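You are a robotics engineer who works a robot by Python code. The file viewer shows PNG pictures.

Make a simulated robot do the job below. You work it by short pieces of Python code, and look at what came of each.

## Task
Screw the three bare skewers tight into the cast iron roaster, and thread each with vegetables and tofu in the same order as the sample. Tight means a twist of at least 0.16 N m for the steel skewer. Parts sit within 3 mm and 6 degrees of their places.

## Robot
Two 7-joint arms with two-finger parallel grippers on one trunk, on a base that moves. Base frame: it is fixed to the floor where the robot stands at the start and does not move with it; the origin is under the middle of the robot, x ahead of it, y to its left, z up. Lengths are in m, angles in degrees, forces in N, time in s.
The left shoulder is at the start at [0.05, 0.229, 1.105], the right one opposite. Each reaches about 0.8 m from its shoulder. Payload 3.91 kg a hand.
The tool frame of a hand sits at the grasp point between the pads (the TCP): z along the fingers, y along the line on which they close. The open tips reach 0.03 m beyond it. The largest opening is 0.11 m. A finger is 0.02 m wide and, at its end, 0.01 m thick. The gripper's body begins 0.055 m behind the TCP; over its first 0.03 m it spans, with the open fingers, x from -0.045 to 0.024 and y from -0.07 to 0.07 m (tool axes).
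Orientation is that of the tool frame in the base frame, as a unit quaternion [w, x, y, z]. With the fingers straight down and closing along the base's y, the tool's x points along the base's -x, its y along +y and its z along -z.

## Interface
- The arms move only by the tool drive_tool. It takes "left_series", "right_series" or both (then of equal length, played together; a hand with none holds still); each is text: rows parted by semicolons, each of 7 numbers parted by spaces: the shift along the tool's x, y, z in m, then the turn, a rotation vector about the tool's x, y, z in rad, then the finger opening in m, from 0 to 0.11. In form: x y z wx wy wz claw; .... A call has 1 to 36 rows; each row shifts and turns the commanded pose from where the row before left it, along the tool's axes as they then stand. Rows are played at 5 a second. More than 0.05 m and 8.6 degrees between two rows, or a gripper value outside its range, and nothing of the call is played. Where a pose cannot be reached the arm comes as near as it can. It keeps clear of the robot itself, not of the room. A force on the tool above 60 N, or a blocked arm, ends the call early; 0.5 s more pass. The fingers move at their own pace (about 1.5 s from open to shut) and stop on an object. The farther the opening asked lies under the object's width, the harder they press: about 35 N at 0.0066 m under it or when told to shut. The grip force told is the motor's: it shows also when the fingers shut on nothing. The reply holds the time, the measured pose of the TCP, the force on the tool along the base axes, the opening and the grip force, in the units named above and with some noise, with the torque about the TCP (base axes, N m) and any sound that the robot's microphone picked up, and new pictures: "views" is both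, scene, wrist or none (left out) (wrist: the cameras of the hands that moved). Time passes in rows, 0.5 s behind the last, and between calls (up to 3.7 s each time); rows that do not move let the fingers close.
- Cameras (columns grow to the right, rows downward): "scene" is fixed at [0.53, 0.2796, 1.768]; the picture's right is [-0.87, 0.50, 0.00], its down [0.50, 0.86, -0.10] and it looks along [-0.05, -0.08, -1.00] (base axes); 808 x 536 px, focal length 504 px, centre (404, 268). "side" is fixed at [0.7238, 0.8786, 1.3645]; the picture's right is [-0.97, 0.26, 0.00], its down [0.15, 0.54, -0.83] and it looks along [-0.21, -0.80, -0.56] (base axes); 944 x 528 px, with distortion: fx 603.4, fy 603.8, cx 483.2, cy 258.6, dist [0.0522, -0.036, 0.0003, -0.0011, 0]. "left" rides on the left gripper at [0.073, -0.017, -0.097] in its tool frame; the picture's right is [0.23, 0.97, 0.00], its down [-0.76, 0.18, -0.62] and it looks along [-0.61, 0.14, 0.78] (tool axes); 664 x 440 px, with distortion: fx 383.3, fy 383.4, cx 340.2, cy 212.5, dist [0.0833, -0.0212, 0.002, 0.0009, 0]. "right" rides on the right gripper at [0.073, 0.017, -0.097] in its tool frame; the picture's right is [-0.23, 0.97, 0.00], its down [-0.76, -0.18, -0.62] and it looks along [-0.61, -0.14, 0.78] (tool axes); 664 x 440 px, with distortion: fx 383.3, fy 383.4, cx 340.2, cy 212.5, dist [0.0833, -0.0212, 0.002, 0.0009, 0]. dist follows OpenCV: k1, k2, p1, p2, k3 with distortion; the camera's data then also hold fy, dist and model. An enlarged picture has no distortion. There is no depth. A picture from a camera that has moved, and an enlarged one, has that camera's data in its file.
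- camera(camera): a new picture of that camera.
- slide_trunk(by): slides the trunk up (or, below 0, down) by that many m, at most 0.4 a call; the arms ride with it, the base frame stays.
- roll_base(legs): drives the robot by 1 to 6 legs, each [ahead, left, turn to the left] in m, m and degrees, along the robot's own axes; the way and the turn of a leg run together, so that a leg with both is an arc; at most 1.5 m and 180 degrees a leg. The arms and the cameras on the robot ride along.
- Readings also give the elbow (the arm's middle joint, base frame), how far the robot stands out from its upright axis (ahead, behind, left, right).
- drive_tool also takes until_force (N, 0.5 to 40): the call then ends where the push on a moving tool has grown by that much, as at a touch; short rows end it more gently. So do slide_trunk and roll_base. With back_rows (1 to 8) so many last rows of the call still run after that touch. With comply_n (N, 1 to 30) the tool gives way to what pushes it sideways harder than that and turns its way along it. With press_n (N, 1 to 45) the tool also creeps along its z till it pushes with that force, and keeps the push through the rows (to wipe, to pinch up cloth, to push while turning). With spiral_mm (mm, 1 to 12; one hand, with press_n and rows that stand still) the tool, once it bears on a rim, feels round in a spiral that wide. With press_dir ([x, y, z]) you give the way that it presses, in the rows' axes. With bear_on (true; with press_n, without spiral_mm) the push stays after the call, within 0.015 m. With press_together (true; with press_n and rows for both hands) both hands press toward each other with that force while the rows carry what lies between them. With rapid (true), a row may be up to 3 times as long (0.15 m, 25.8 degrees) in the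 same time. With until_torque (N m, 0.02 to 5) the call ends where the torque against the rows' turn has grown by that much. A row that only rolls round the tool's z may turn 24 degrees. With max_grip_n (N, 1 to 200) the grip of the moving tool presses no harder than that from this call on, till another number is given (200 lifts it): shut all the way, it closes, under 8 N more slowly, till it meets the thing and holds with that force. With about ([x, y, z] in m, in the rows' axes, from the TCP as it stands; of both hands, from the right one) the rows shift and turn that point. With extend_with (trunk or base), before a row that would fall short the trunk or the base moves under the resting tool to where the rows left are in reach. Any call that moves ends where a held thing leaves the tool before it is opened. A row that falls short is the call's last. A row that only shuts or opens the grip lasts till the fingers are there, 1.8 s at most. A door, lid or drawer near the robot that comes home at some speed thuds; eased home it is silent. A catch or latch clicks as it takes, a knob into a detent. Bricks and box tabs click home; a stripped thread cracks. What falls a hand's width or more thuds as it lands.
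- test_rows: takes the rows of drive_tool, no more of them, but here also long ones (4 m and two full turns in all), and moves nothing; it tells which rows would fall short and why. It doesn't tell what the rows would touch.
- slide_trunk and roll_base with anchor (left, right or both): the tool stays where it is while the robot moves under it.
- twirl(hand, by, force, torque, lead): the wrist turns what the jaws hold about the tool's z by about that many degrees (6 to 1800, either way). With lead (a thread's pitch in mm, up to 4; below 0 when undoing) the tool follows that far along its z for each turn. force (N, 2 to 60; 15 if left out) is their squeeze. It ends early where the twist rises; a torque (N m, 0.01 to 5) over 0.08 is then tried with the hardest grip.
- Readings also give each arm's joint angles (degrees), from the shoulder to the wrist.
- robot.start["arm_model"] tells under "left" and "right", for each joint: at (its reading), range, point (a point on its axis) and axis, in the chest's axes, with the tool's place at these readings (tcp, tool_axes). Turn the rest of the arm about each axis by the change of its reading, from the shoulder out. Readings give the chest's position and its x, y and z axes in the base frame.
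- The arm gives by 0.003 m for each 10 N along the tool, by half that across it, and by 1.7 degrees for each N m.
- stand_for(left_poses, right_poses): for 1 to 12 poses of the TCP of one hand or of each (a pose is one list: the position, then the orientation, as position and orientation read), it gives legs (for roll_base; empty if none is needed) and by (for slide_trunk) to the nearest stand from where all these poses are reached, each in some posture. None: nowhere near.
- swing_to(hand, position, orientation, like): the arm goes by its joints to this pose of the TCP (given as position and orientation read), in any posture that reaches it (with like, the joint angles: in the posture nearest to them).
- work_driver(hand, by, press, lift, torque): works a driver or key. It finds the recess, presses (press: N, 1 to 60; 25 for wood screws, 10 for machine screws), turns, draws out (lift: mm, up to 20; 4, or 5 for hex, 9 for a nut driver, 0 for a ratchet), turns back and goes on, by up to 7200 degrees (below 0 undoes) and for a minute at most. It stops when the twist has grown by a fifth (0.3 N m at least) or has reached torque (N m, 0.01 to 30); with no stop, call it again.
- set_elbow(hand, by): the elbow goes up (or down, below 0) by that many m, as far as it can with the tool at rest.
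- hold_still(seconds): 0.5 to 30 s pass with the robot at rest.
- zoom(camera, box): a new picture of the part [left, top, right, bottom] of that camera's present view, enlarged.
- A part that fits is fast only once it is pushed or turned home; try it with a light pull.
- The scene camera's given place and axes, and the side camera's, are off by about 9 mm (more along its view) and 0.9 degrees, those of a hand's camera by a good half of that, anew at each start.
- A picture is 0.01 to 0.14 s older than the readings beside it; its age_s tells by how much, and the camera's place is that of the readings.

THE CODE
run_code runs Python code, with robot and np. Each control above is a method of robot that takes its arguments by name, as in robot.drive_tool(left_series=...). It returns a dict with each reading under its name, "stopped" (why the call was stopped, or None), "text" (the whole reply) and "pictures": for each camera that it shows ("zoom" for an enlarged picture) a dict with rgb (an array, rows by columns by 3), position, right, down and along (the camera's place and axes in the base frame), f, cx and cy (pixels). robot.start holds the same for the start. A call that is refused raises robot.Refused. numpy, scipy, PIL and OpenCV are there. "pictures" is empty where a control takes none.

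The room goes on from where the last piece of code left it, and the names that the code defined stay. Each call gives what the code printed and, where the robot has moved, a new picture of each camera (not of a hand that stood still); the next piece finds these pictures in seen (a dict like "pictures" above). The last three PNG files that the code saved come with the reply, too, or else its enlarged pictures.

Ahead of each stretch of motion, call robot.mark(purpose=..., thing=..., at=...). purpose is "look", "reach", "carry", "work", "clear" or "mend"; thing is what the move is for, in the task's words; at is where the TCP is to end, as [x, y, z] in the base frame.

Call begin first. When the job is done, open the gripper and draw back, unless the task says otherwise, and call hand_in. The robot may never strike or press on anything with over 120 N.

Request:
begin()

```text
The code runs in /workdir/runs/start0.
time_s: 0.0
left_position: [0.4008, 0.3404, 1.0504]
left_orientation: [0.0, -0.001, 1.0, 0.0]
left_contact_force: [-1.1, 0.4, 1.0]
left_wrist_torque: [0.01, 0.01, -0.05]
left_finger_gap: 0.1098
left_finger_force: 0.1
left_joint angles: [-26.4, 120.5, 35.8, 108.0, 117.4, -86.9, 33.4]
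left_elbow: [0.1367, 0.4876, 1.2503]
right_position: [0.4083, -0.0736, 1.0931]
right_orientation: [0.0, 0.0, 1.0, 0.0]
right_contact_force: [0.5, 0.4, 0.4]
right_wrist_torque: [0.01, -0.02, 0.03]
right_finger_gap: 0.1101
right_finger_force: 0.0
right_joint angles: [98.0, 23.4, -66.8, 98.0, -78.1, 114.7, -101.3]
right_elbow: [0.3381, -0.3355, 1.1519]
trunk travel left (down, up): [-0.325, 0.178]
robot x, y, heading: [0.0001, -0.002, 0.1]
stands out: [0.455, 0.295, 0.564, 0.401]
chest position: [0.0014, -0.0006, 1.1052]
chest axes: [[1.0, 0.0, 0.0], [0.0, 1.0, 0.0], [0.0, 0.0, 1.0]]
at 0 s; pictures: scene, right, left, side
```

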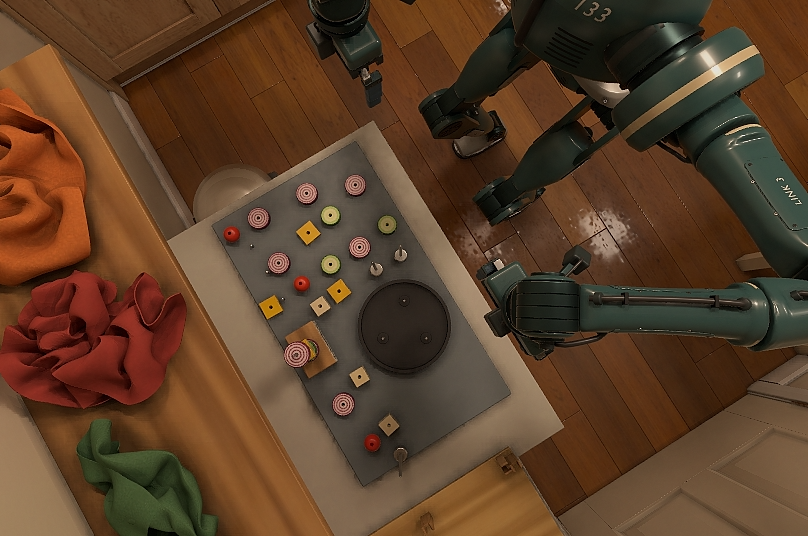

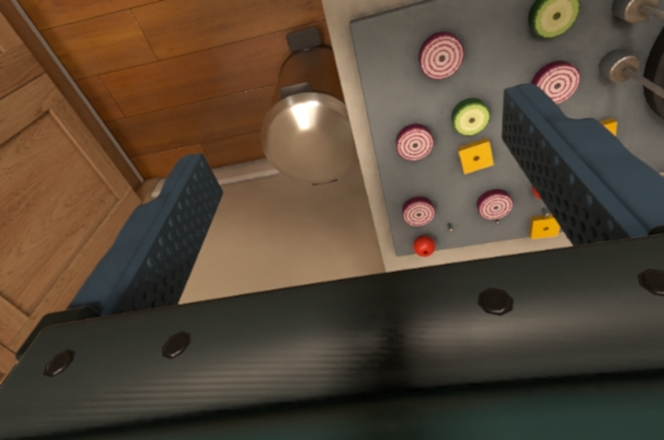

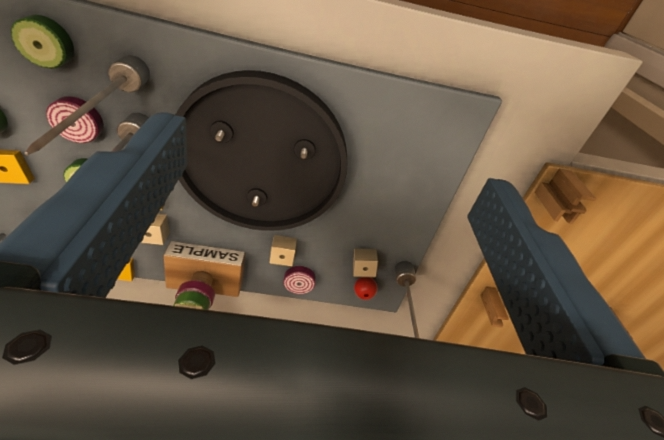

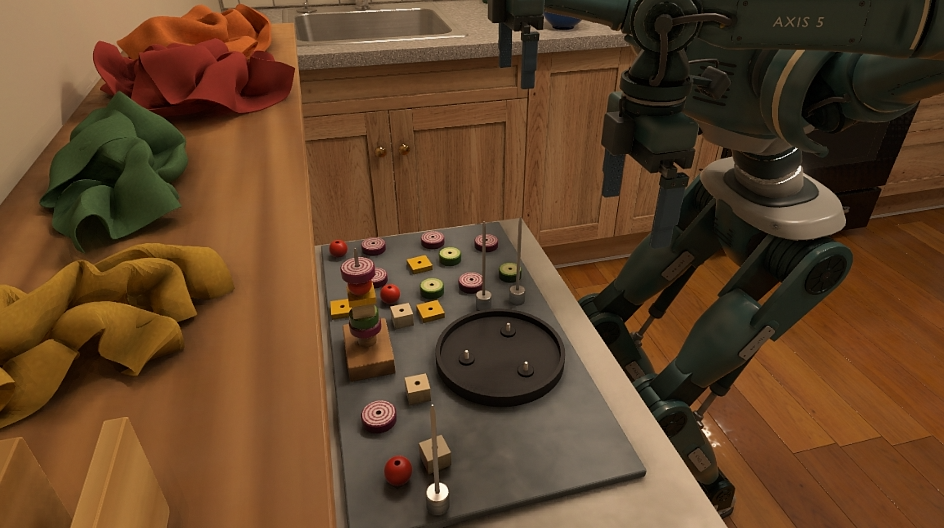

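```python
import numpy as np, cv2
from PIL import Image
print(robot.start.keys())
print(robot.start['arm_model'])
for k,p in robot.start['pictures'].items():
    print(k,{a:(b if a!='rgb' else b.shape) for a,b in p.items()})
def save(p,name):
    Image.fromarray(p['rgb']).save(name)
z=robot.zoom(camera='side',box=[310,230,430,390]); print(z['text']); p=z['pictures']['zoom']; print({a:(b if a!='rgb' else b.shape) for a,b in p.items()}); save(p,'a.png')
z=robot.zoom(camera='side',box=[420,200,600,420]); save(z['pictures']['zoom'],'b.png')
z=robot.zoom(camera='side',box=[340,360,500,528]); save(z['pictures']['zoom'],'c.png')
```

```text
dict_keys(['stopped', 'text', 'time_s', 'left_position', 'left_orientation', 'left_contact_force', 'left_wrist_torque', 'left_finger_gap', 'left_finger_force', 'left_joint angles', 'left_elbow', 'right_position', 'right_orientation', 'right_contact_force', 'right_wrist_torque', 'right_finger_gap', 'right_finger_force', 'right_joint angles', 'right_elbow', 'trunk travel left (down, up)', 'robot x, y, heading', 'stands out', 'chest position', 'chest axes', 'pictures', 'arm_model'])
{'left': {'at': [-26.37, 120.5, 35.78, 108.0, 117.44, -86.89, 33.39], 'range': [[-66.0, 170.0], [-23.0, 147.0], [-147.0, 147.0], [2.0, 144.0], [-164.0, 164.0], [-115.0, 115.0], [-172.0, 172.0]], 'point': [[0.05, 0.1646, 0.0], [0.05, 0.229, 0.0], [0.071, 0.3091, 0.0423], [0.1389, 0.4902, 0.1428], [0.2292, 0.4521, 0.1468], [0.3994, 0.3402, 0.1358], [0.3994, 0.3402, 0.0808]], 'axis': [[0.0, -1.0, 0.0], [0.8959, 0.0, -0.4442], [-0.2255, -0.8616, -0.4547], [0.2133, 0.4118, -0.886], [-0.8344, 0.5485, 0.054], [-0.5493, -0.8356, -0.0005], [-0.0005, -0.0002, 1.0]], 'slides': [False, False, False, False, False, False, False], 'tcp': [0.3995, 0.3402, -0.0542], 'tool_axes': [[-1.0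, -0.0012, -0.0005], [-0.0012, 1.0, 0.0002], [0.0005, 0.0002, -1.0]]}, 'right': {'at': [97.99, 23.35, -66.81, 97.95, -78.09, 114.75, -101.25], 'range': [[-66.0, 170.0], [-23.0, 147.0], [-147.0, 147.0], [2.0, 144.0], [-164.0, 164.0], [-115.0, 115.0], [-172.0, 172.0]], 'point': [[0.05, -0.1646, 0.0], [0.05, -0.229, 0.0], [0.1346, -0.2659, 0.0119], [0.338, -0.335, 0.0484], [0.3738, -0.255, 0.0923], [0.41, -0.0733, 0.1777], [0.41, -0.0733, 0.1227]], 'axis': [[0.0, -1.0, 0.0], [0.139, 0.0, -0.9903], [0.9092, -0.3964, 0.1276], [-0.2823, -0.3615, 0.8886], [0.1773, 0.8906, 0.4187], [-0.9808, 0.1952, 0.0001], [-0.0001, 0.0001, -1.0]], 'slides': [False, False, False, False, False, False, False], 'tcp': [0.41, -0.0733, -0.0123], 'tool_axes': [[-1.0, 0.0001, 0.0001], [0.0001, 1.0, 0.0001], [-0.0001, 0.0001, -1.0]]}}
scene {'position': array([0.53  , 0.2796, 1.768 ]), 'right': array([-0.8661,  0.4998,  0.    ]), 'down': array([ 0.4974,  0.862 , -0.098 ]), 'along': array([-0.049 , -0.0849, -0.9952]), 'f': 504.0, 'cx': 404.0, 'cy': 268.0, 'age_s': 0.129, 'rgb': (536, 808, 3)}
right {'position': array([ 0.3362, -0.0561,  1.1901]), 'right': array([ 2.271e-01,  9.738e-01, -6.000e-04]), 'down': array([ 0.7626, -0.1774,  0.6222]), 'along': array([ 0.6058, -0.1418, -0.7828]), 'f': 383.3, 'cx': 340.2, 'cy': 212.5, 'fy': 383.4, 'dist': array([ 0.0833, -0.0212,  0.002 ,  0.0009,  0.    ]), 'model': 'radial', 'age_s': 0.113, 'rgb': (440, 664, 3)}
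left {'position': array([0.3275, 0.3243, 1.1475]), 'right': array([-0.229 ,  0.9735, -0.    ]), 'down': array([0.7615, 0.1792, 0.6229]), 'along': array([ 0.6064,  0.1426, -0.7822]), 'f': 383.3, 'cx': 340.2, 'cy': 212.5, 'fy': 383.4, 'dist': array([ 0.0833, -0.0212,  0.002 ,  0.0009,  0.    ]), 'model': 'radial', 'age_s': 0.114, 'rgb': (440, 664, 3)}
side {'position': array([0.7238, 0.8786, 1.3645]), 'right': array([-0.9661,  0.2582,  0.    ]), 'down': array([ 0.1453,  0.5435, -0.8268]), 'along': array([-0.2135, -0.7987, -0.5626]), 'f': 603.4, 'cx': 483.2, 'cy': 258.6, 'fy': 603.8, 'dist': array([ 0.0522, -0.036 ,  0.0003, -0.0011,  0.    ]), 'model': 'radial', 'age_s': 0.128, 'rgb': (528, 944, 3)}
3.28 times; it has an f, cx and cy of its own
{'position': array([0.7238, 0.8786, 1.3645]), 'right': array([-0.9661,  0.2582,  0.    ]), 'down': array([ 0.1453,  0.5435, -0.8268]), 'along': array([-0.2135, -0.7987, -0.5626]), 'f': 1978.7, 'cx': 841.4, 'cy': 93.7, 'age_s': 0.128, 'rgb': (523, 944, 3)}
at 0 s; pictures: a.png, b.png, c.png
```

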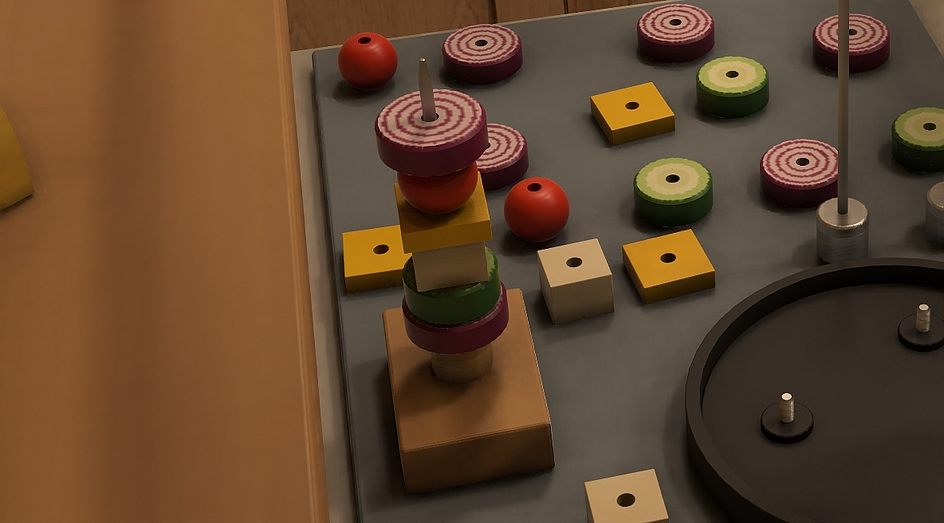

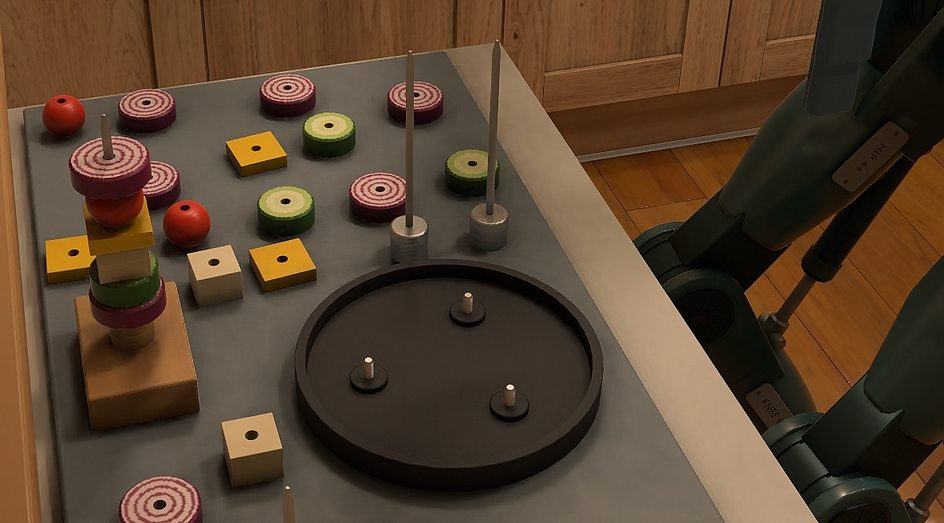

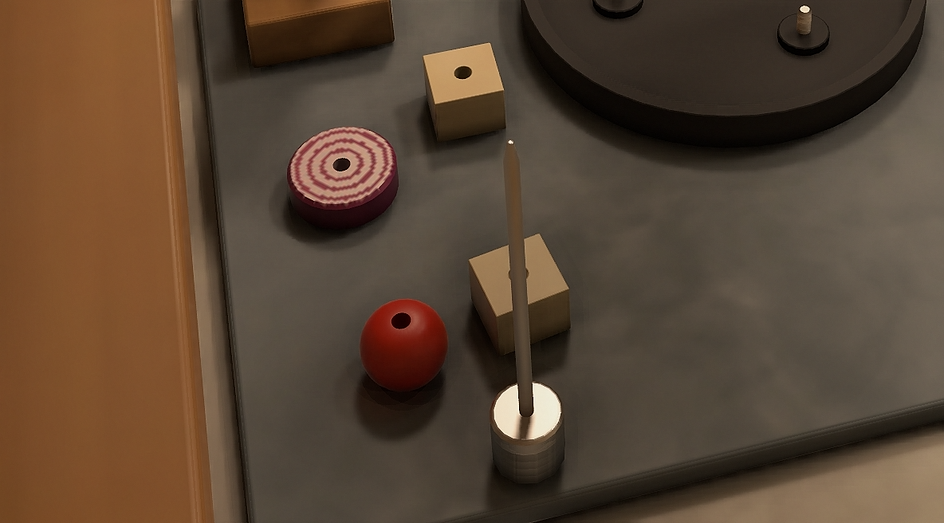

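```python
Z={}
for n,cam,box in [('a','scene',[210,160,370,310]),('b','scene',[330,210,470,380]),('c','scene',[250,280,420,480])]:
    z=robot.zoom(camera=cam,box=box); Z[n]=z['pictures']['zoom']; save(Z[n],n+'.png'); print(z['text'], Z[n]['f'],Z[n]['cx'],Z[n]['cy'],Z[n]['rgb'].shape)
```

```text
3.57 times; it has an f, cx and cy of its own 1800.9 811.4 385.9 (536, 808, 3)
3.15 times; it has an f, cx and cy of its own 1589.0 416.6 182.9 (536, 808, 3)
2.68 times; it has an f, cx and cy of its own 1350.7 588.9 -32.2 (536, 808, 3)
at 0 s; pictures: a.png, b.png, c.png
```

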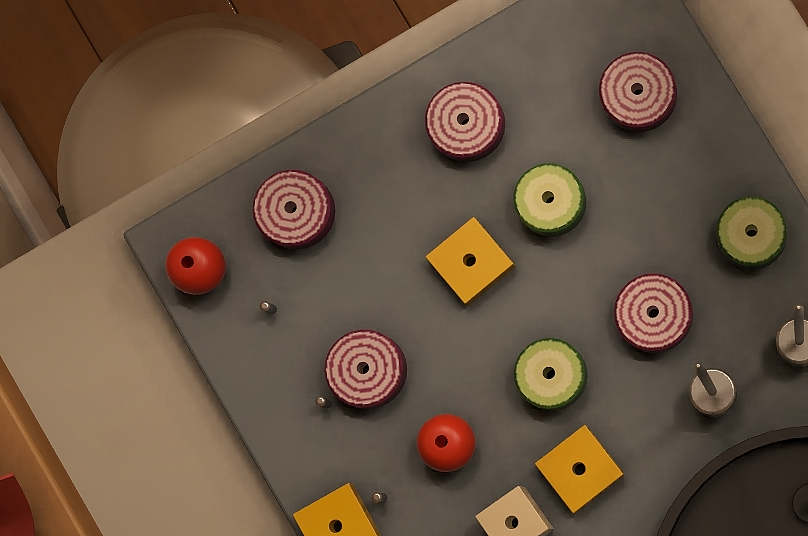

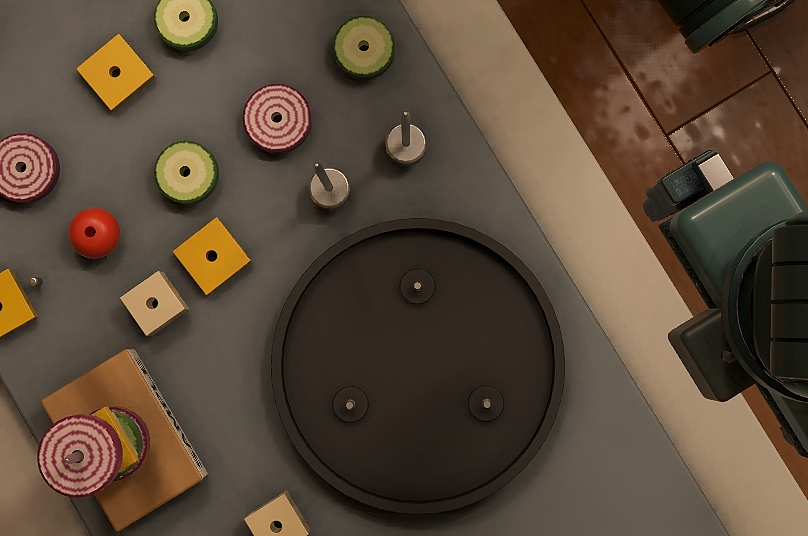

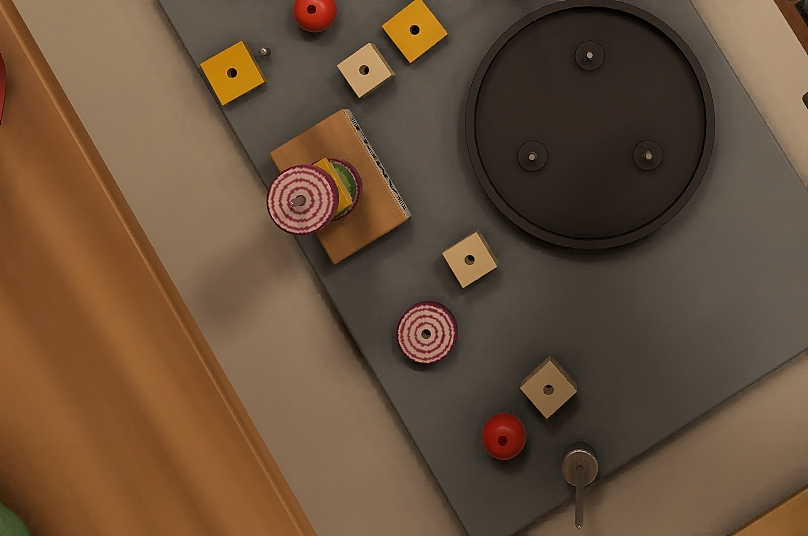

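```python
for n,cam,box in [('a','side',[460,215,540,315]),('b','side',[445,305,545,390]),('c','side',[400,395,470,525])]:
    z=robot.zoom(camera=cam,box=box); Z[n]=z['pictures']['zoom']; save(Z[n],n+'.png'); print(z['text'], Z[n]['f'],Z[n]['cx'],Z[n]['cy'],Z[n]['rgb'].shape)
```

```text
5.23 times; it has an f, cx and cy of its own 3157.5 384.1 227.9 (523, 944, 3)
6.18 times; it has an f, cx and cy of its own 3728.8 399.2 -286.6 (523, 944, 3)
4.09 times; it has an f, cx and cy of its own 2466.1 667.6 -555.1 (523, 944, 3)
at 0 s; pictures: a.png, b.png, c.png
```

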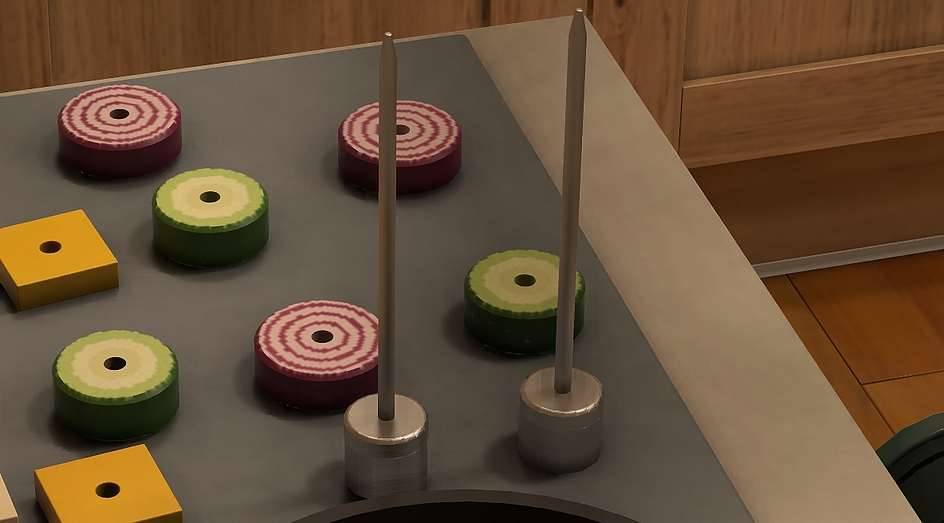

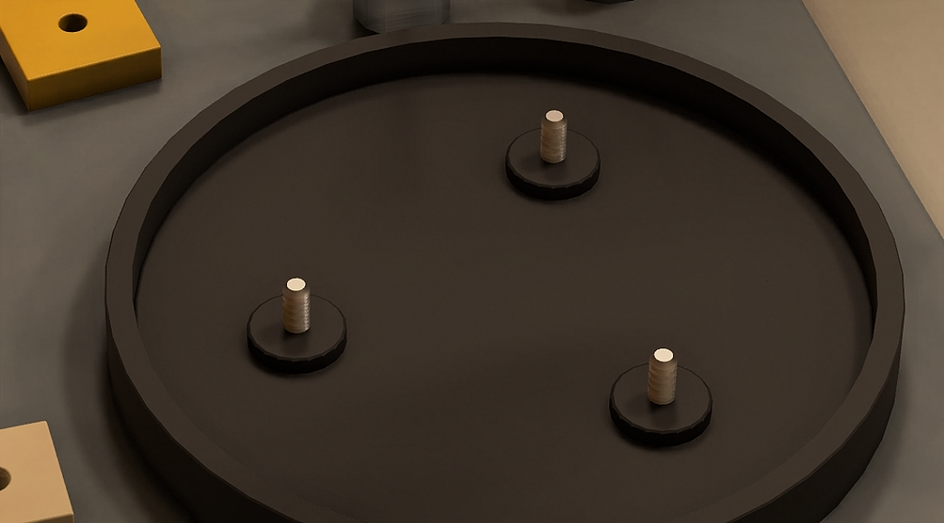

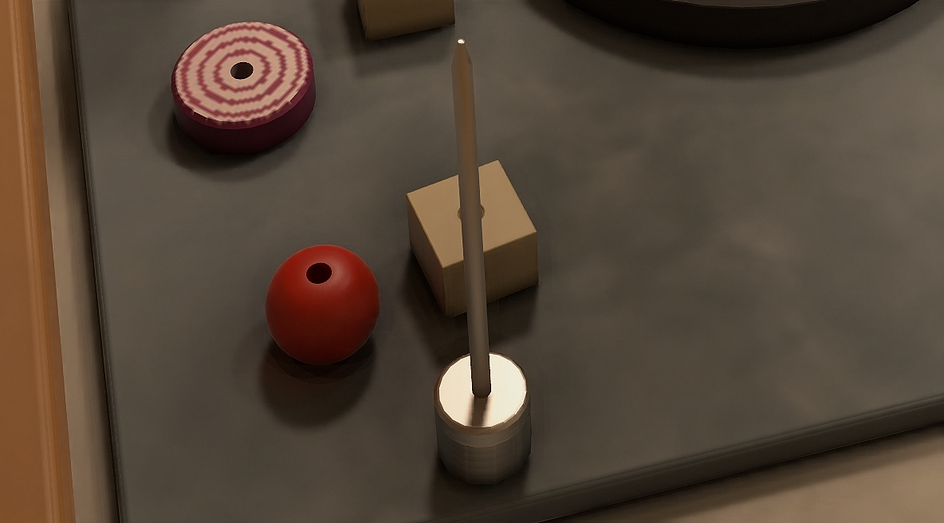

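```python
for n,cam,box in [('a','left',[10,40,170,170]),('b','left',[180,90,340,230]),('c','right',[390,170,560,270])]:
    z=robot.zoom(camera=cam,box=box); Z[n]=z['pictures']['zoom']; save(Z[n],n+'.png'); print(z['text'], Z[n]['f'],Z[n]['cx'],Z[n]['cy'],Z[n]['rgb'].shape)
```

```text
3.46 times; it has an f, cx and cy of its own 1328.1 1163.5 583.1 (441, 664, 3)
3.16 times; it has an f, cx and cy of its own 1212.6 582.3 385.1 (441, 664, 3)
4.03 times; it has an f, cx and cy of its own 1544.7 -199.9 190.2 (441, 664, 3)
at 0 s; pictures: a.png, b.png, c.png
```

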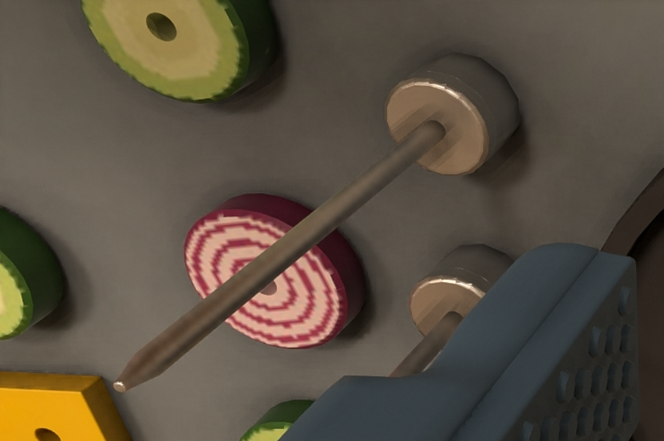

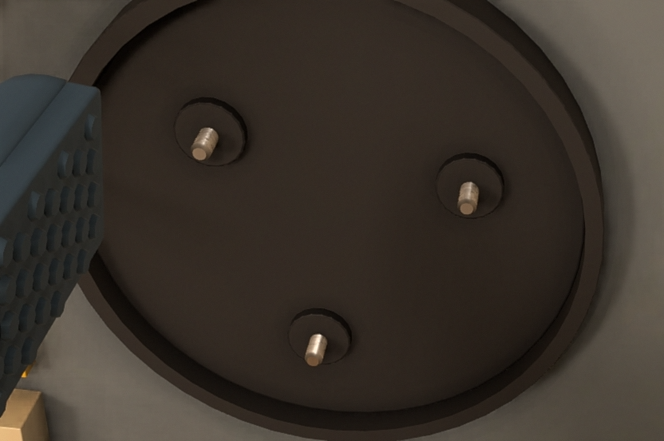

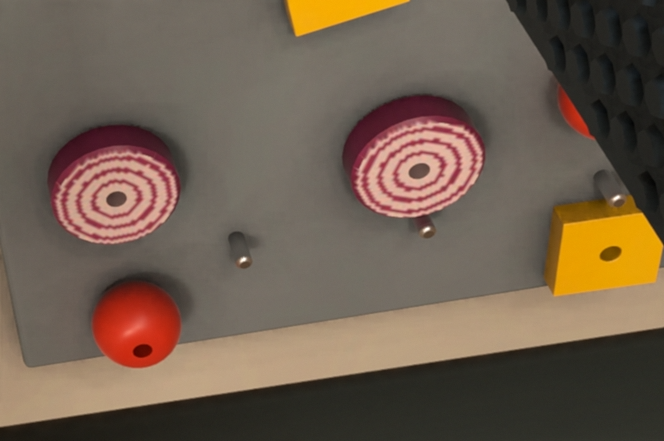

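```python
from scipy.spatial.transform import Rotation as Rot
from scipy.optimize import least_squares
S0=robot.start
P0=S0['pictures']
def Rcam(p):
    R=np.array([p['right'],p['down'],p['along']]).T
    u,s,vt=np.linalg.svd(R); return u@vt
def norm_xy(p,uv):
    uv=np.array(uv,float).reshape(-1,1,2)
    K=np.array([[p['f'],0,p['cx']],[0,p.get('fy',p['f']),p['cy']],[0,0,1]])
    d=p.get('dist',np.zeros(5))
    return cv2.undistortPoints(uv,K,np.array(d,float)).reshape(-1,2)
def to_px(p,xy):
    xy=np.array(xy,float).reshape(-1,2)
    K=np.array([[p['f'],0,p['cx']],[0,p.get('fy',p['f']),p['cy']],[0,0,1]])
    d=np.array(p.get('dist',np.zeros(5)),float)
    o,_=cv2.projectPoints(np.c_[xy,np.ones(len(xy))],np.zeros(3),np.zeros(3),K,d)
    return o.reshape(-1,2)
def tri(rays):
    A=np.zeros((3,3));b=np.zeros(3)
    for c,d in rays:
        d=d/np.linalg.norm(d);M=np.eye(3)-np.outer(d,d);A+=M;b+=M@c
    X=np.linalg.solve(A,b)
    return X,[np.linalg.norm(np.cross(X-c,d/np.linalg.norm(d))) for c,d in rays]
def ray0(p,uv):
    xy=norm_xy(p,uv)[0]; return p['position'],Rcam(p)@np.r_[xy,1]
rough={'O1':((258,217),(373,243)),'O2':((306,193),(432,237)),'O3':((355,185),(486,240)),'O4':((278,263),(376,273)),'O5':((359,247),(471,280)),'O6':((343,404),(379,412)),
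'Z1':((330,215),(450,254)),'Z2':((387,224),(510,268)),'Z3':((330,264),(432,284)),'P1':((308,233),(419,262)),'P2':((339,290),(430,308)),'P3':((271,306),(343,306)),
'T1':((320,306),(401,310)),'T2':((360,377),(417,383)),'T3':((389,425),(435,447)),'M1':((229,233),(338,242)),'M2':((300,283),(390,287)),'M3':((372,444),(397,462)),
'S1':((404,301),(508,324)),'S2':((383,338),(467,351)),'S3':((426,338),(526,362)),'K1':((373,263),(484,222)),'K2':((400,246),(520,218)),'K3':((400,476),(433,404)),'KS':((294,355),(356,248))}
XR={}
for k,(a,b) in rough.items():
    X,e=tri([ray0(P0['scene'],a),ray0(P0['side'],b)]); XR[k]=X; print(k,X.round(4),np.round(e,4))
```

```text
O1 [ 0.6803 -0.0351  0.7894] [0.0003 0.0003]
O2 [ 0.5756 -0.0308  0.7874] [0.0002 0.0002]
O3 [0.4839 0.0034 0.787 ] [0.0008 0.0008]
O4 [0.6874 0.0665 0.7964] [0.0015 0.0015]
O5 [0.5388 0.1158 0.7887] [0.0014 0.0014]
O6 [0.7131 0.3619 0.7985] [0.0028 0.0028]
Z1 [0.5561 0.0318 0.7879] [0.0004 0.0004]
Z2 [0.4691 0.1039 0.7917] [0.0018 0.0018]
Z3 [0.6034 0.1178 0.7946] [0.0007 0.0007]
P1 [0.6114 0.0414 0.7874] [0.0006 0.0006]
P2 [0.6151 0.1696 0.7888] [0.0024 0.0024]
P3 [0.7427 0.1313 0.7898] [0.0009 0.0009]
T1 [0.6599 0.1798 0.8024] [0.002 0.002]
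T2 [0.6607 0.3336 0.8053] [0.0037 0.0037]
T3 [0.6574 0.4368 0.8066] [0.0041 0.0041]
M1 [ 0.7401 -0.0303  0.8046] [0.0016 0.0016]
M2 [0.6698 0.1229 0.8054] [0.0004 0.0004]
M3 [0.7012 0.45   0.8123] [0.0044 0.0044]
S1 [0.5167 0.2514 0.803 ] [0.0027 0.0027]
S2 [0.5865 0.2922 0.8045] [0.003 0.003]
S3 [0.5162 0.3327 0.8046] [0.0033 0.0033]
K1 [0.5318 0.1742 0.9298] [0.0025 0.0025]
K2 [0.478  0.1715 0.9267] [0.0023 0.0023]
K3 [0.6647 0.4928 0.9374] [0.0039 0.0039]
KS [0.7123 0.2432 0.9601] [0.002 0.002]
at 0 s; pictures: none, as the robot has not moved
```

```python
from scipy import ndimage as ndi
from PIL import ImageDraw
def zoom_at(cam,uv,scale=6.0):
    H,W=P0[cam]['rgb'].shape[:2]
    w,h=W/scale,H/scale
    l=min(max(uv[0]-w/2,0),W-w); t=min(max(uv[1]-h/2,0),H-h)
    z=robot.zoom(camera=cam,box=[float(l),float(t),float(l+w),float(t+h)])
    return z['pictures']['zoom']
def crop(p,uv,r):
    M=np.array([[1,0,r-round(uv[0])],[0,1,r-round(uv[1])]],float)
    return cv2.warpAffine(p['rgb'],M,(2*r+1,2*r+1)),np.array([round(uv[0])-r,round(uv[1])-r])
def montage(tiles,name,cols=7,size=150):
    rows=(len(tiles)+cols-1)//cols
    im=Image.new('RGB',(cols*size,rows*size))
    for i,(lab,img,pts) in enumerate(tiles):
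        s=size/img.shape[0]
        t=Image.fromarray(img).resize((size,size),Image.BICUBIC); d=ImageDraw.Draw(t); d.text((2,2),lab,fill=(255,255,0))
        for q in pts:
            x,y=(q[0]+.5)*s-.5,(q[1]+.5)*s-.5
            d.line([x-4,y,x+4,y],fill=(0,255,255)); d.line([x,y-4,x,y+4],fill=(0,255,255))
        im.paste(t,((i%cols)*size,(i//cols)*size))
    im.save(name)
rough_r={'O1':(418,210),'O2':(414,143),'O3':(440,58),'O4':(494,206),'O5':(557,81),'Z1':(471,118),'Z2':(553,15),'P1':(477,157),'P3':(545,228),'M1':(426,251)}
rough_l={'Z2':(37,45),'O5':(72,120),'P2':(3,168),'S1':(219,137),'S2':(255,203),'S3':(304,153),'K2':(27,152),'T2':(283,256),'T3':(365,269),'O6':(299,283),'M3':(366,295),'T1':(150,234)}
ZS={}
for cam in ['scene','side','right','left']:
    src={'scene':{k:v[0] for k,v in rough.items()},'side':{k:v[1] for k,v in rough.items()},'right':rough_r,'left':rough_l}[cam]
    for k,uv in src.items():
        p=zoom_at(cam,uv); q=to_px(p,norm_xy(P0[cam],uv))[0]
        ZS[cam,k]=(p,q)
for cam,fn in [('scene','a.png'),('side','b.png')]:
    montage([(k,crop(p,q,40)[0],[(40,40)]) for (c,k),(p,q) in ZS.items() if c==cam],fn)
montage([(c[0]+k,crop(p,q,40)[0],[(40,40)]) for (c,k),(p,q) in ZS.items() if c in('left','right')],'c.png')
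```

```text
at 0 s; pictures: a.png, b.png, c.png
```

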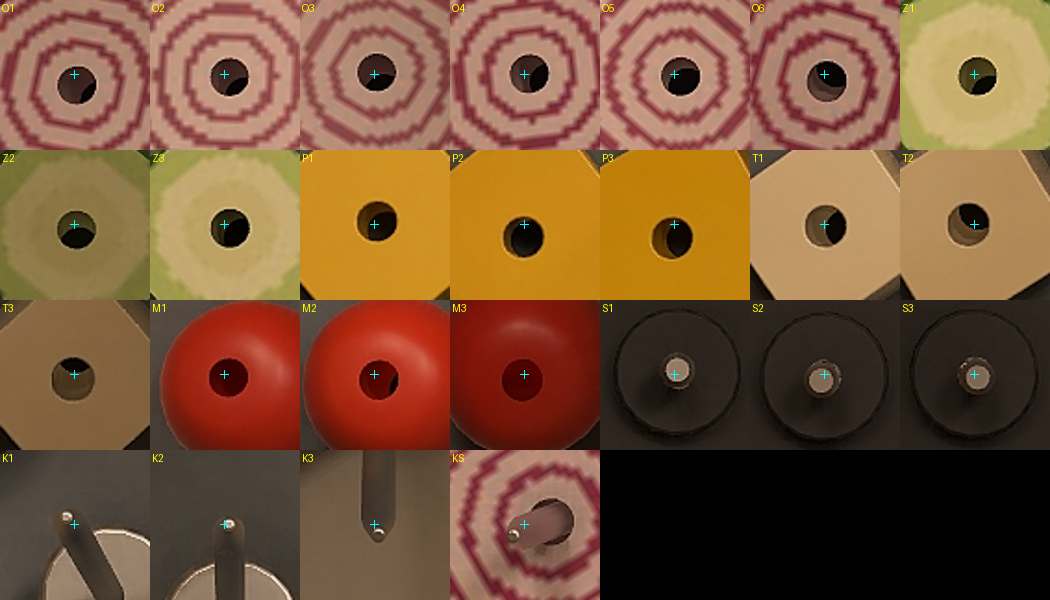

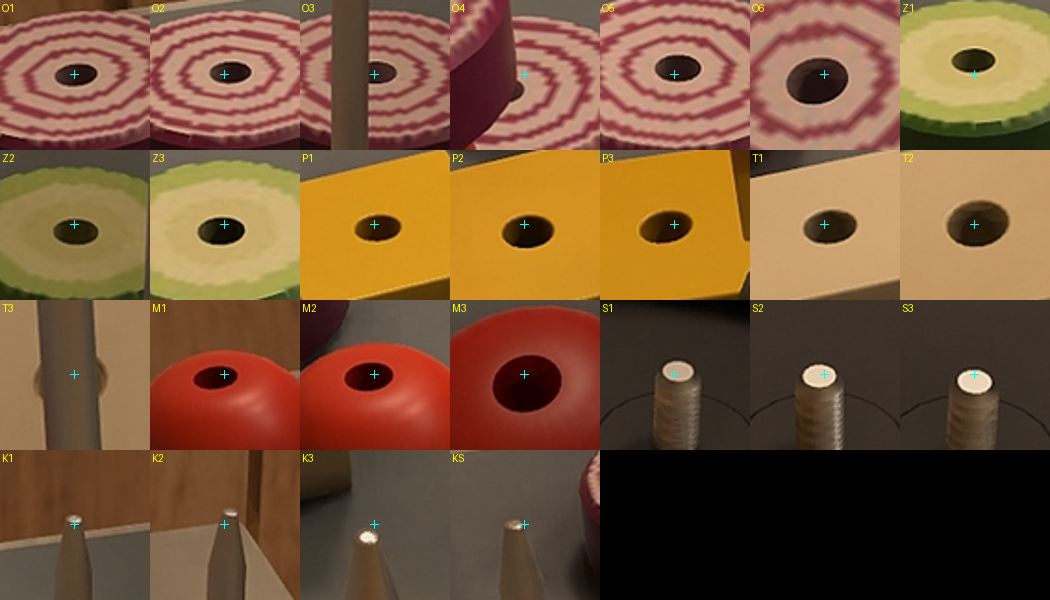

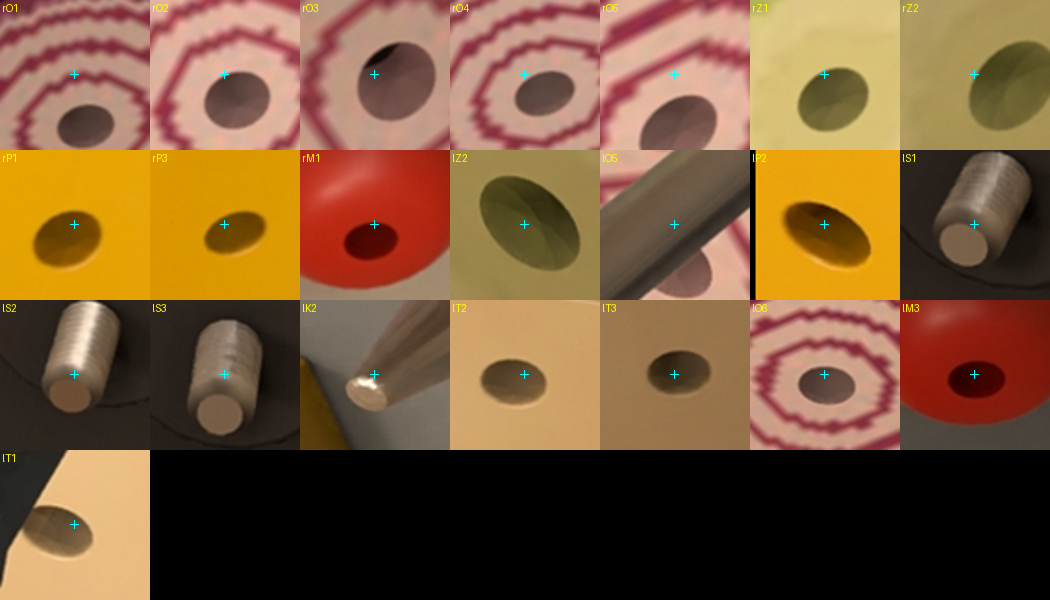

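```python
def fit_blob(rgb,seed,r0,sign=1,rmin=0.55,rmax=1.6,iters=3):
    # ellipse by radial edge search; sign=1 dark inside
    g=cv2.GaussianBlur(rgb.astype(np.float32),(0,0),0.8); g=np.log(g[...,0]+g[...,1]*0.5+8)
    c=np.array(seed,float); ang=np.linspace(0,2*np.pi,72,endpoint=False)
    rad=np.ones(72)*r0 if np.isscalar(r0) else 1/np.sqrt((np.cos(ang)/r0[0])**2+(np.sin(ang)/r0[1])**2)
    G=np.exp(g)
    for it in range(iters):
        pts=[]
        for a,r in zip(ang,rad):
            lo,hi=(r*rmin,r*rmax) if it==0 else (max(r-3.5,1),r+3.5)
            s=np.arange(lo,hi,0.25)
            v=ndi.map_coordinates(G,[c[1]+s*np.sin(a),c[0]+s*np.cos(a)],order=1,mode='nearest')
            dv=sign*np.gradient(ndi.gaussian_filter1d(v,2)); i=np.argmax(dv)
            pts.append(c+s[i]*np.array([np.cos(a),np.sin(a)]))
        pts=np.array(pts,np.float32); keep=np.ones(len(pts),bool)
        for j in range(5):
            (ex,ey),(A,B),th=cv2.fitEllipse(pts[keep]); t=np.radians(th)
            d=pts-[ex,ey]; u=d@[np.cos(t),np.sin(t)]; v=d@[-np.sin(t),np.cos(t)]
            res=(np.hypot(u/(A/2),v/(B/2))-1)*(A+B)/4
            keep=np.abs(res)<max(0.5,2.5*np.median(np.abs(res)))
        c=np.array([ex,ey]); rad=1/np.sqrt((np.cos(ang-t)/(A/2))**2+(np.sin(ang-t)/(B/2))**2)
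    return c,(A,B),np.median(np.abs(res))
def m2c(x,y): return np.array([(x%150+.5)*81/150-.5,(y%150+.5)*81/150-.5])
seeds={'scene':{'O1':(77,85),'O2':(229,77),'O3':(377,72),'O4':(529,74),'O5':(681,77),'O6':(827,81),'Z1':(978,76),'Z2':(76,229),'Z3':(230,228),'P1':(377,221),'P2':(523,237),'P3':(672,238),'T1':(825,226),'T2':(969,224),'T3':(73,380),'M1':(229,377),'M2':(379,380),'M3':(522,380),'S1':(677,369),'S2':(821,380),'S3':(978,377)},
'side':{'O1':(76,74),'O2':(230,72),'O5':(678,68),'O6':(817,81),'Z1':(973,60),'Z2':(76,231),'Z3':(221,231),'P1':(378,227),'P2':(528,231),'P3':(666,227),'T1':(830,226),'T2':(978,223),'M1':(216,377),'M2':(368,376),'M3':(527,383),'S1':(678,371),'S2':(819,376),'S3':(974,381)},
'right':{'O1':(86,126),'O2':(237,99),'O3':(397,81),'O4':(545,93),'O5':(679,127),'Z1':(833,99),'Z2':(1012,85),'P1':(68,239),'P3':(235,232),'M1':(371,241)},
'left':{'Z2':(530,223),'P2':(826,234),'S1':(963,244),'S2':(69,395),'S3':(220,414),'T2':(514,382),'T3':(679,372),'O6':(827,385),'M3':(976,379)}}
OBS=[]  # (cam, pose_pos, pose_R, key, xy)
tiles=[]
for cam,d in seeds.items():
    for k,s in d.items():
        p,q=ZS[cam,k]; _,off=crop(p,q,40); seed=m2c(*s)+off
        r0={'scene':10.5,'side':(13,8),'right':17,'left':(18,13)}[cam]
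        if cam=='side' and k in('O6','T2','M3'): r0=(17,13)
        if cam=='right' and k in ('O3','O5','Z2'): r0=21
        if cam=='left' and k in ('Z2','P2'): r0=22
        sign=1
        if k[0]=='S': sign=-1; r0={'scene':6.5,'side':(9,6),'left':12}[cam]
        c,ab,e=fit_blob(p['rgb'],seed,r0,sign,rmax=1.35 if k[0]=='S' else 1.6)
        img,off=crop(p,c,40); tiles.append((cam[:2]+k,img,[c-off]))
        OBS.append(dict(cam=cam,pos=p['position'],R=Rcam(p),k=k,xy=norm_xy(p,c)[0],size=max(ab)/p['f'],view=cam+'0'))
        print(cam,k,np.round(ab,1),round(e,2),end=' | ')
man={('scene','K1'):(66.5,517),('scene','K2'):(229,524),('scene','K3'):(378.5,535),('scene','KS'):(513,535),('side','K1'):(74,519),('side','K2'):(230,513),('side','K3'):(368,537),('side','KS'):(514,525),('left','K2'):(366,394)}
for (cam,k),s in man.items():
    p,q=ZS[cam,k]; _,off=crop(p,q,40); c=m2c(*s)+off
    OBS.append(dict(cam=cam,pos=p['position'],R=Rcam(p),k=k,xy=norm_xy(p,c)[0],size=None,view=cam+'0'))
montage(tiles,'a.png',cols=10,size=110)
```

```text
scene O1 [20.2 21.1] 0.01 | scene O2 [20.1 20.6] 0.02 | scene O3 [20.1 20.7] 0.01 | scene O4 [20.5 21.1] 0.02 | scene O5 [20.6 20.9] 0.01 | scene O6 [21.3 22. ] 0.01 | scene Z1 [20.3 20.8] 0.02 | scene Z2 [20.4 20.9] 0.01 | scene Z3 [20.7 21. ] 0.01 | scene P1 [21.4 21.9] 0.02 | scene P2 [21.8 22. ] 0.03 | scene P3 [21.8 22.5] 0.01 | scene T1 [22.2 22.8] 0.02 | scene T2 [22.7 23.1] 0.03 | scene T3 [23.3 23.7] 0.03 | scene M1 [20.4 21.3] 0.01 | scene M2 [21.  21.5] 0.02 | scene M3 [21.9 22.8] 0.01 | scene S1 [12.5 12.7] 0.02 | scene S2 [12.7 12.9] 0.01 | scene S3 [12.6 12.8] 0.01 | side O1 [11.9 23. ] 0.01 | side O2 [11.6 22.3] 0.01 | side O5 [14.4 24.8] 0.01 | side O6 [24.6 33.7] 0.01 | side Z1 [12.8 23.2] 0.01 | side Z2 [13.8 24.2] 0.0 | side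 Z3 [14.7 25.4] 0.02 | side P1 [13.8 24.9] 0.01 | side P2 [17.4 27.8] 0.01 | side P3 [16.6 28.6] 0.01 | side T1 [17.6 29. ] 0.01 | side T2 [24.4 33.5] 0.03 | side M1 [11.9 23.6] 0.01 | side M2 [15.1 26.1] 0.01 | side M3 [30.2 37.5] 0.0 | side S1 [10.8 16.5] 0.01 | side S2 [12.1 17.7] 0.01 | side S3 [12.5 18.3] 0.0 | right O1 [22.9 30.9] 0.0 | right O2 [30. 36.] 0.0 | right O3 [38.5 45.6] 0.02 | right O4 [22.6 33.1] 0.0 | right O5 [32.5 46.3] 0.0 | right Z1 [31.6 40. ] 0.0 | right Z2 [39.1 54.8] 0.0 | right P1 [28.4 38. ] 0.01 | right P3 [20.4 34.2] 0.02 | right M1 [19.8 29.1] 0.01 | left Z2 [39.7 62.8] 0.01 | left P2 [27.7 51.1] 0.05 | left S1 [21.3 26.8] 0.01 | left S2 [16.9 22.7] 0.03 | left S3 [21.5 24.4] 0.01 | left T2 [24.3 35.2] 0.04 | left T3 [23.2 34. ] 0.01 | left O6 [20.3 30.8] 0.02 | left M3 [19.9 30.7] 0.01 |
at 0 s; pictures: a.png
```

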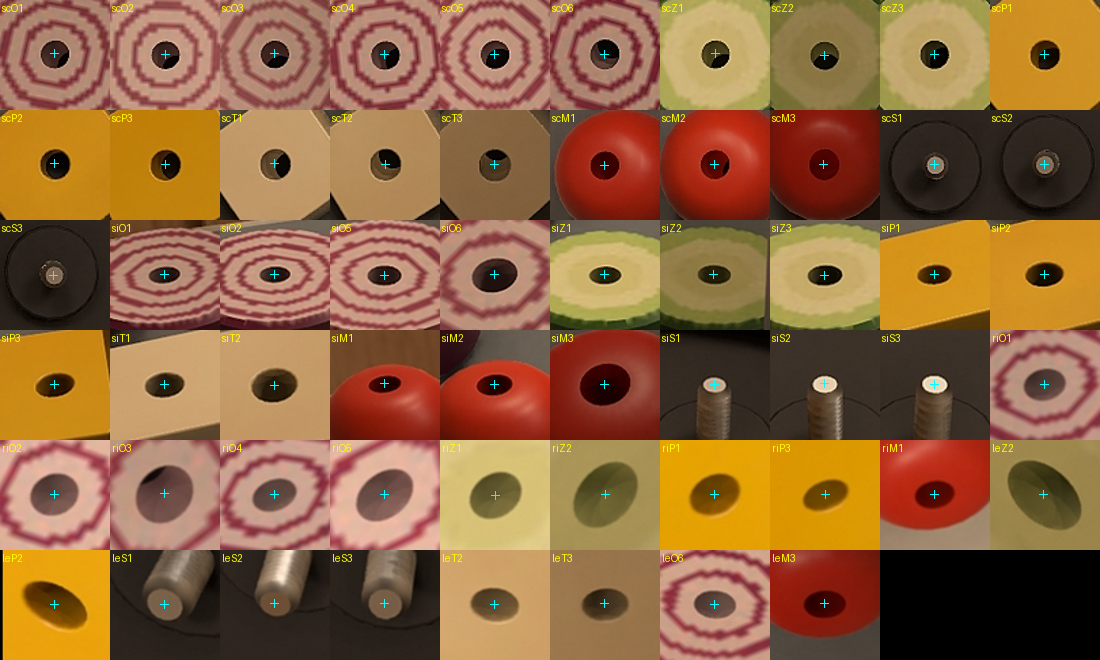

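```python
for i in range(4):
    r=robot.camera(camera='left'); p=r['pictures']['left']; print(p['position'],p['along'],p['right'],[k for k in r.keys()])
print(r['text'])
def BA(OBS,extra=None,verbose=True,sv_t=0.0004,sv_r=0.0006,groups=('O','Z','P','T','M','S')):
    cams=['scene','side','left','right']
    keys=sorted({o['k'] for o in OBS}); views=sorted({o['view'] for o in OBS if o['cam'] in('left','right')})
    ki={k:i for i,k in enumerate(keys)}; vi={v:i for i,v in enumerate(views)}
    nC=24; nV=6*len(views)
    x0=np.r_[np.zeros(nC+nV),np.concatenate([XR[k] for k in keys])]
    ci=np.array([cams.index(o['cam']) for o in OBS]); vv=np.array([vi.get(o['view'],-1) for o in OBS]); kk=np.array([ki[o['k']] for o in OBS])
    POS=np.array([o['pos'] for o in OBS]); RR=np.array([o['R'] for o in OBS]); XY=np.array([o['xy'] for o in OBS])
    sig=np.array([o.get('sig',0.00015 if o['cam'] in('scene','side') else 0.0004) for o in OBS])
    def f(x,split=False):
        C=x[:nC].reshape(4,6); V=np.r_[x[nC:nC+nV].reshape(-1,6),np.zeros((1,6))]; X=x[nC+nV:].reshape(-1,3)
        D=C[ci]+V[vv]
        Xc=np.einsum('nji,nj->ni',RR,X[kk]-POS)-D[:,:3]
        Xc=Rot.from_rotvec(D[:,3:]).inv().apply(Xc)
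        e=(Xc[:,:2]/Xc[:,2:]-XY)
        if split: return e,Xc
        r=[(e/sig[:,None]).ravel()]
        r.append((C[:2,:3]/[0.005,0.005,0.008]).ravel()); r.append(C[:2,3:].ravel()/0.009)
        r.append((C[2:,:3]/[0.003,0.003,0.004]).ravel()); r.append(C[2:,3:].ravel()/0.005)
        r.append(V[:-1,:3].ravel()/sv_t); r.append(V[:-1,3:].ravel()/sv_r)
        for g in groups:
            ids=[ki[k] for k in keys if k[0]==g and len(k)==2]
            if len(ids)>1: r.append((X[ids,2]-X[ids,2].mean())/0.0002)
        if extra: r.append(np.array(extra({k:X[ki[k]] for k in keys},dict(zip(cams,C)))))
        return np.concatenate(r)
    s=least_squares(f,x0,x_scale=0.001,loss='soft_l1',f_scale=2.0)
    x=s.x; C=dict(zip(cams,x[:nC].reshape(4,6))); X={k:x[nC+nV:].reshape(-1,3)[ki[k]] for k in keys}
    cov=np.linalg.inv(s.jac.T@s.jac); sd=np.sqrt(np.diag(cov))
    e,Xc=f(x,True)
    SD={k:sd[nC+nV:].reshape(-1,3)[ki[k]] for k in keys}
    if verbose:
        print('cost',s.cost,len(s.fun)-len(x))
        for i,c in enumerate(cams): print(c,(C[c][:3]*1000).round(2),np.degrees(C[c][3:]).round(3),'sd',(sd[6*i:6*i+3]*1000).round(2),np.degrees(sd[6*i+3:6*i+6]).round(2))
        for o,ee,xc,sg in zip(OBS,e,Xc,sig):
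            if np.linalg.norm(ee)>3*sg: print('res',o['view'],o['k'],(ee*xc[2]*1000).round(2))
    return C,X,SD,dict(zip(views,x[nC:nC+nV].reshape(-1,6))),Xc
C,X,SD,V,Xc=BA(OBS)
for k in X: print(k,X[k].round(4),(SD[k]*1000).round(1), [round(o['size']*xc[2]*1000,2) for o,xc in zip(OBS,Xc) if o['k']==k and o['size'] and o['cam']=='scene'])
```

```text
[0.3275 0.3243 1.1475] [ 0.6064  0.1426 -0.7822] [-0.229   0.9735 -0.    ] ['stopped', 'text', 'taken', 'pictures']
[0.3275 0.3243 1.1475] [ 0.6064  0.1426 -0.7822] [-0.229   0.9735 -0.    ] ['stopped', 'text', 'taken', 'pictures']
[0.3275 0.3243 1.1475] [ 0.6064  0.1426 -0.7822] [-0.229   0.9735 -0.    ] ['stopped', 'text', 'taken', 'pictures']
[0.3275 0.3243 1.1475] [ 0.6064  0.1426 -0.7822] [-0.229   0.9735 -0.    ] ['stopped', 'text', 'taken', 'pictures']
taken
cost 2006.9878302048824 80
scene [-5.7  -2.51  5.29] [-0.203  0.294  0.799] sd [2.55 2.57 4.4 ] [0.11 0.09 0.18]
side [ 1.79 -0.59 -1.3 ] [ 0.686  0.13  -0.183] sd [3.13 2.95 5.06] [0.04 0.16 0.12]
left [ 2.21 -4.38 -0.24] [ 0.207 -0.243  0.194] sd [2.27 2.53 2.38] [0.1  0.15 0.15]
right [ 0.78  4.53 -0.43] [-0.981  0.101 -0.359] sd [2.63 2.69 2.49] [0.12 0.15 0.16]
res scene0 P2 [-0.08 -0.86]
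res left0 P2 [139.76  28.07]
K1 [0.5307 0.1743 0.9432] [2.5 2.1 3. ] []
K2 [0.4774 0.1746 0.943 ] [2.4 2.1 3. ] []
K3 [0.6648 0.4894 0.9431] [2.9 2.9 3. ] []
KS [0.711  0.2405 0.969 ] [3.1 2.2 2.9] []
M1 [ 0.7343 -0.0267  0.8196] [3.4 2.7 3.5] [np.float64(6.72)]
M2 [0.6662 0.1246 0.8196] [3.  2.3 3.5] [np.float64(6.72)]
M3 [0.7001 0.446  0.8196] [3.1 2.8 3.5] [np.float64(6.91)]
O1 [ 0.6749 -0.0282  0.8076] [3.2 2.7 3.6] [np.float64(6.75)]
O2 [ 0.5714 -0.0229  0.8076] [2.9 2.6 3.6] [np.float64(6.65)]
O3 [0.4823 0.0109 0.8077] [2.6 2.4 3.6] [np.float64(6.67)]
O4 [0.6843 0.0672 0.8076] [3.1 2.4 3.6] [np.float64(6.72)]
O5 [0.5364 0.1202 0.8077] [2.6 2.2 3.6] [np.float64(6.67)]
O6 [0.7113 0.359  0.8077] [3.1 2.5 3.6] [np.float64(6.79)]
P1 [0.6071 0.0447 0.8033] [2.9 2.4 3.6] [np.float64(7.04)]
P2 [0.6125 0.1714 0.8029] [2.8 2.2 3.6] [np.float64(7.0)]
P3 [0.739  0.1325 0.8034] [3.3 2.3 3.6] [np.float64(7.13)]
S1 [0.5154 0.2517 0.8178] [2.5 2.1 3.5] [np.float64(3.95)]
S2 [0.5859 0.2917 0.8177] [2.7 2.2 3.5] [np.float64(4.0)]
S3 [0.516  0.3328 0.8177] [2.5 2.3 3.5] [np.float64(3.96)]
T1 [0.6561 0.1798 0.8154] [2.9 2.2 3.5] [np.float64(7.13)]
T2 [0.6588 0.3304 0.8155] [2.9 2.4 3.5] [np.float64(7.13)]
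T3 [0.6567 0.4335 0.8154] [2.9 2.7 3.5] [np.float64(7.26)]
Z1 [0.5534 0.0383 0.8097] [2.7 2.4 3.6] [np.float64(6.64)]
Z2 [0.4689 0.1098 0.8097] [2.5 2.2 3.6] [np.float64(6.68)]
Z3 [0.6004 0.1206 0.8096] [2.8 2.2 3.6] [np.float64(6.65)]
at 0 s; pictures: none, as the robot has not moved
```

```python
for o in OBS:
    if o['cam']=='left' and o['k']=='P2': o['k']='P1'
C,X,SD,V,Xc=BA(OBS)
for k in X: print(k,X[k].round(4),(SD[k]*1000).round(1))
F={}
F['sl']=zoom_at('side',(640,205),5.0); F['sr']=zoom_at('side',(517,60),6.0); F['cr']=zoom_at('scene',(365,75),6.0)
save(F['sl'],'a.png');save(F['sr'],'b.png');save(F['cr'],'c.png')
```

```text
cost 12.591593930471916 80
scene [-5.84 -2.88  5.28] [-0.237  0.296  0.783] sd [2.53 2.55 4.39] [0.1  0.09 0.18]
side [ 1.9  -0.56 -1.56] [ 0.681  0.114 -0.176] sd [3.13 2.93 5.05] [0.04 0.16 0.12]
left [ 2.33 -4.   -0.3 ] [ 0.239 -0.245  0.236] sd [2.26 2.46 2.38] [0.09 0.13 0.15]
right [ 0.71  4.24 -0.23] [-1.039  0.14  -0.365] sd [2.62 2.62 2.49] [0.12 0.15 0.16]
K1 [0.5309 0.1744 0.9431] [2.5 2.1 3. ]
K2 [0.4775 0.1747 0.943 ] [2.4 2.1 3. ]
K3 [0.6649 0.4895 0.9431] [2.9 2.9 3. ]
KS [0.7112 0.2406 0.969 ] [3.1 2.2 2.9]
M1 [ 0.7346 -0.0264  0.8196] [3.4 2.7 3.5]
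M2 [0.6664 0.1248 0.8196] [3.  2.3 3.5]
M3 [0.7003 0.4462 0.8196] [3.1 2.8 3.5]
O1 [ 0.6752 -0.028   0.8076] [3.2 2.7 3.5]
O2 [ 0.5716 -0.0227  0.8076] [2.8 2.6 3.5]
O3 [0.4825 0.0111 0.8077] [2.6 2.4 3.5]
O4 [0.6846 0.0674 0.8077] [3.1 2.4 3.5]
O5 [0.5366 0.1203 0.8077] [2.6 2.2 3.5]
O6 [0.7115 0.3592 0.8077] [3.1 2.5 3.5]
P1 [0.6073 0.045  0.8035] [2.9 2.4 3.5]
P2 [0.613  0.1724 0.8035] [2.8 2.2 3.5]
P3 [0.7392 0.1327 0.8035] [3.3 2.3 3.6]
S1 [0.5156 0.2518 0.8177] [2.5 2.1 3.5]
S2 [0.5861 0.2918 0.8177] [2.6 2.2 3.5]
S3 [0.5162 0.3329 0.8177] [2.5 2.2 3.5]
T1 [0.6564 0.1799 0.8154] [2.9 2.2 3.5]
T2 [0.659  0.3306 0.8155] [2.9 2.4 3.5]
T3 [0.6569 0.4337 0.8154] [2.9 2.7 3.5]
Z1 [0.5536 0.0384 0.8096] [2.7 2.4 3.5]
Z2 [0.469  0.1098 0.8096] [2.5 2.2 3.5]
Z3 [0.6007 0.1208 0.8096] [2.8 2.2 3.5]
at 0 s; pictures: a.png, b.png, c.png
```

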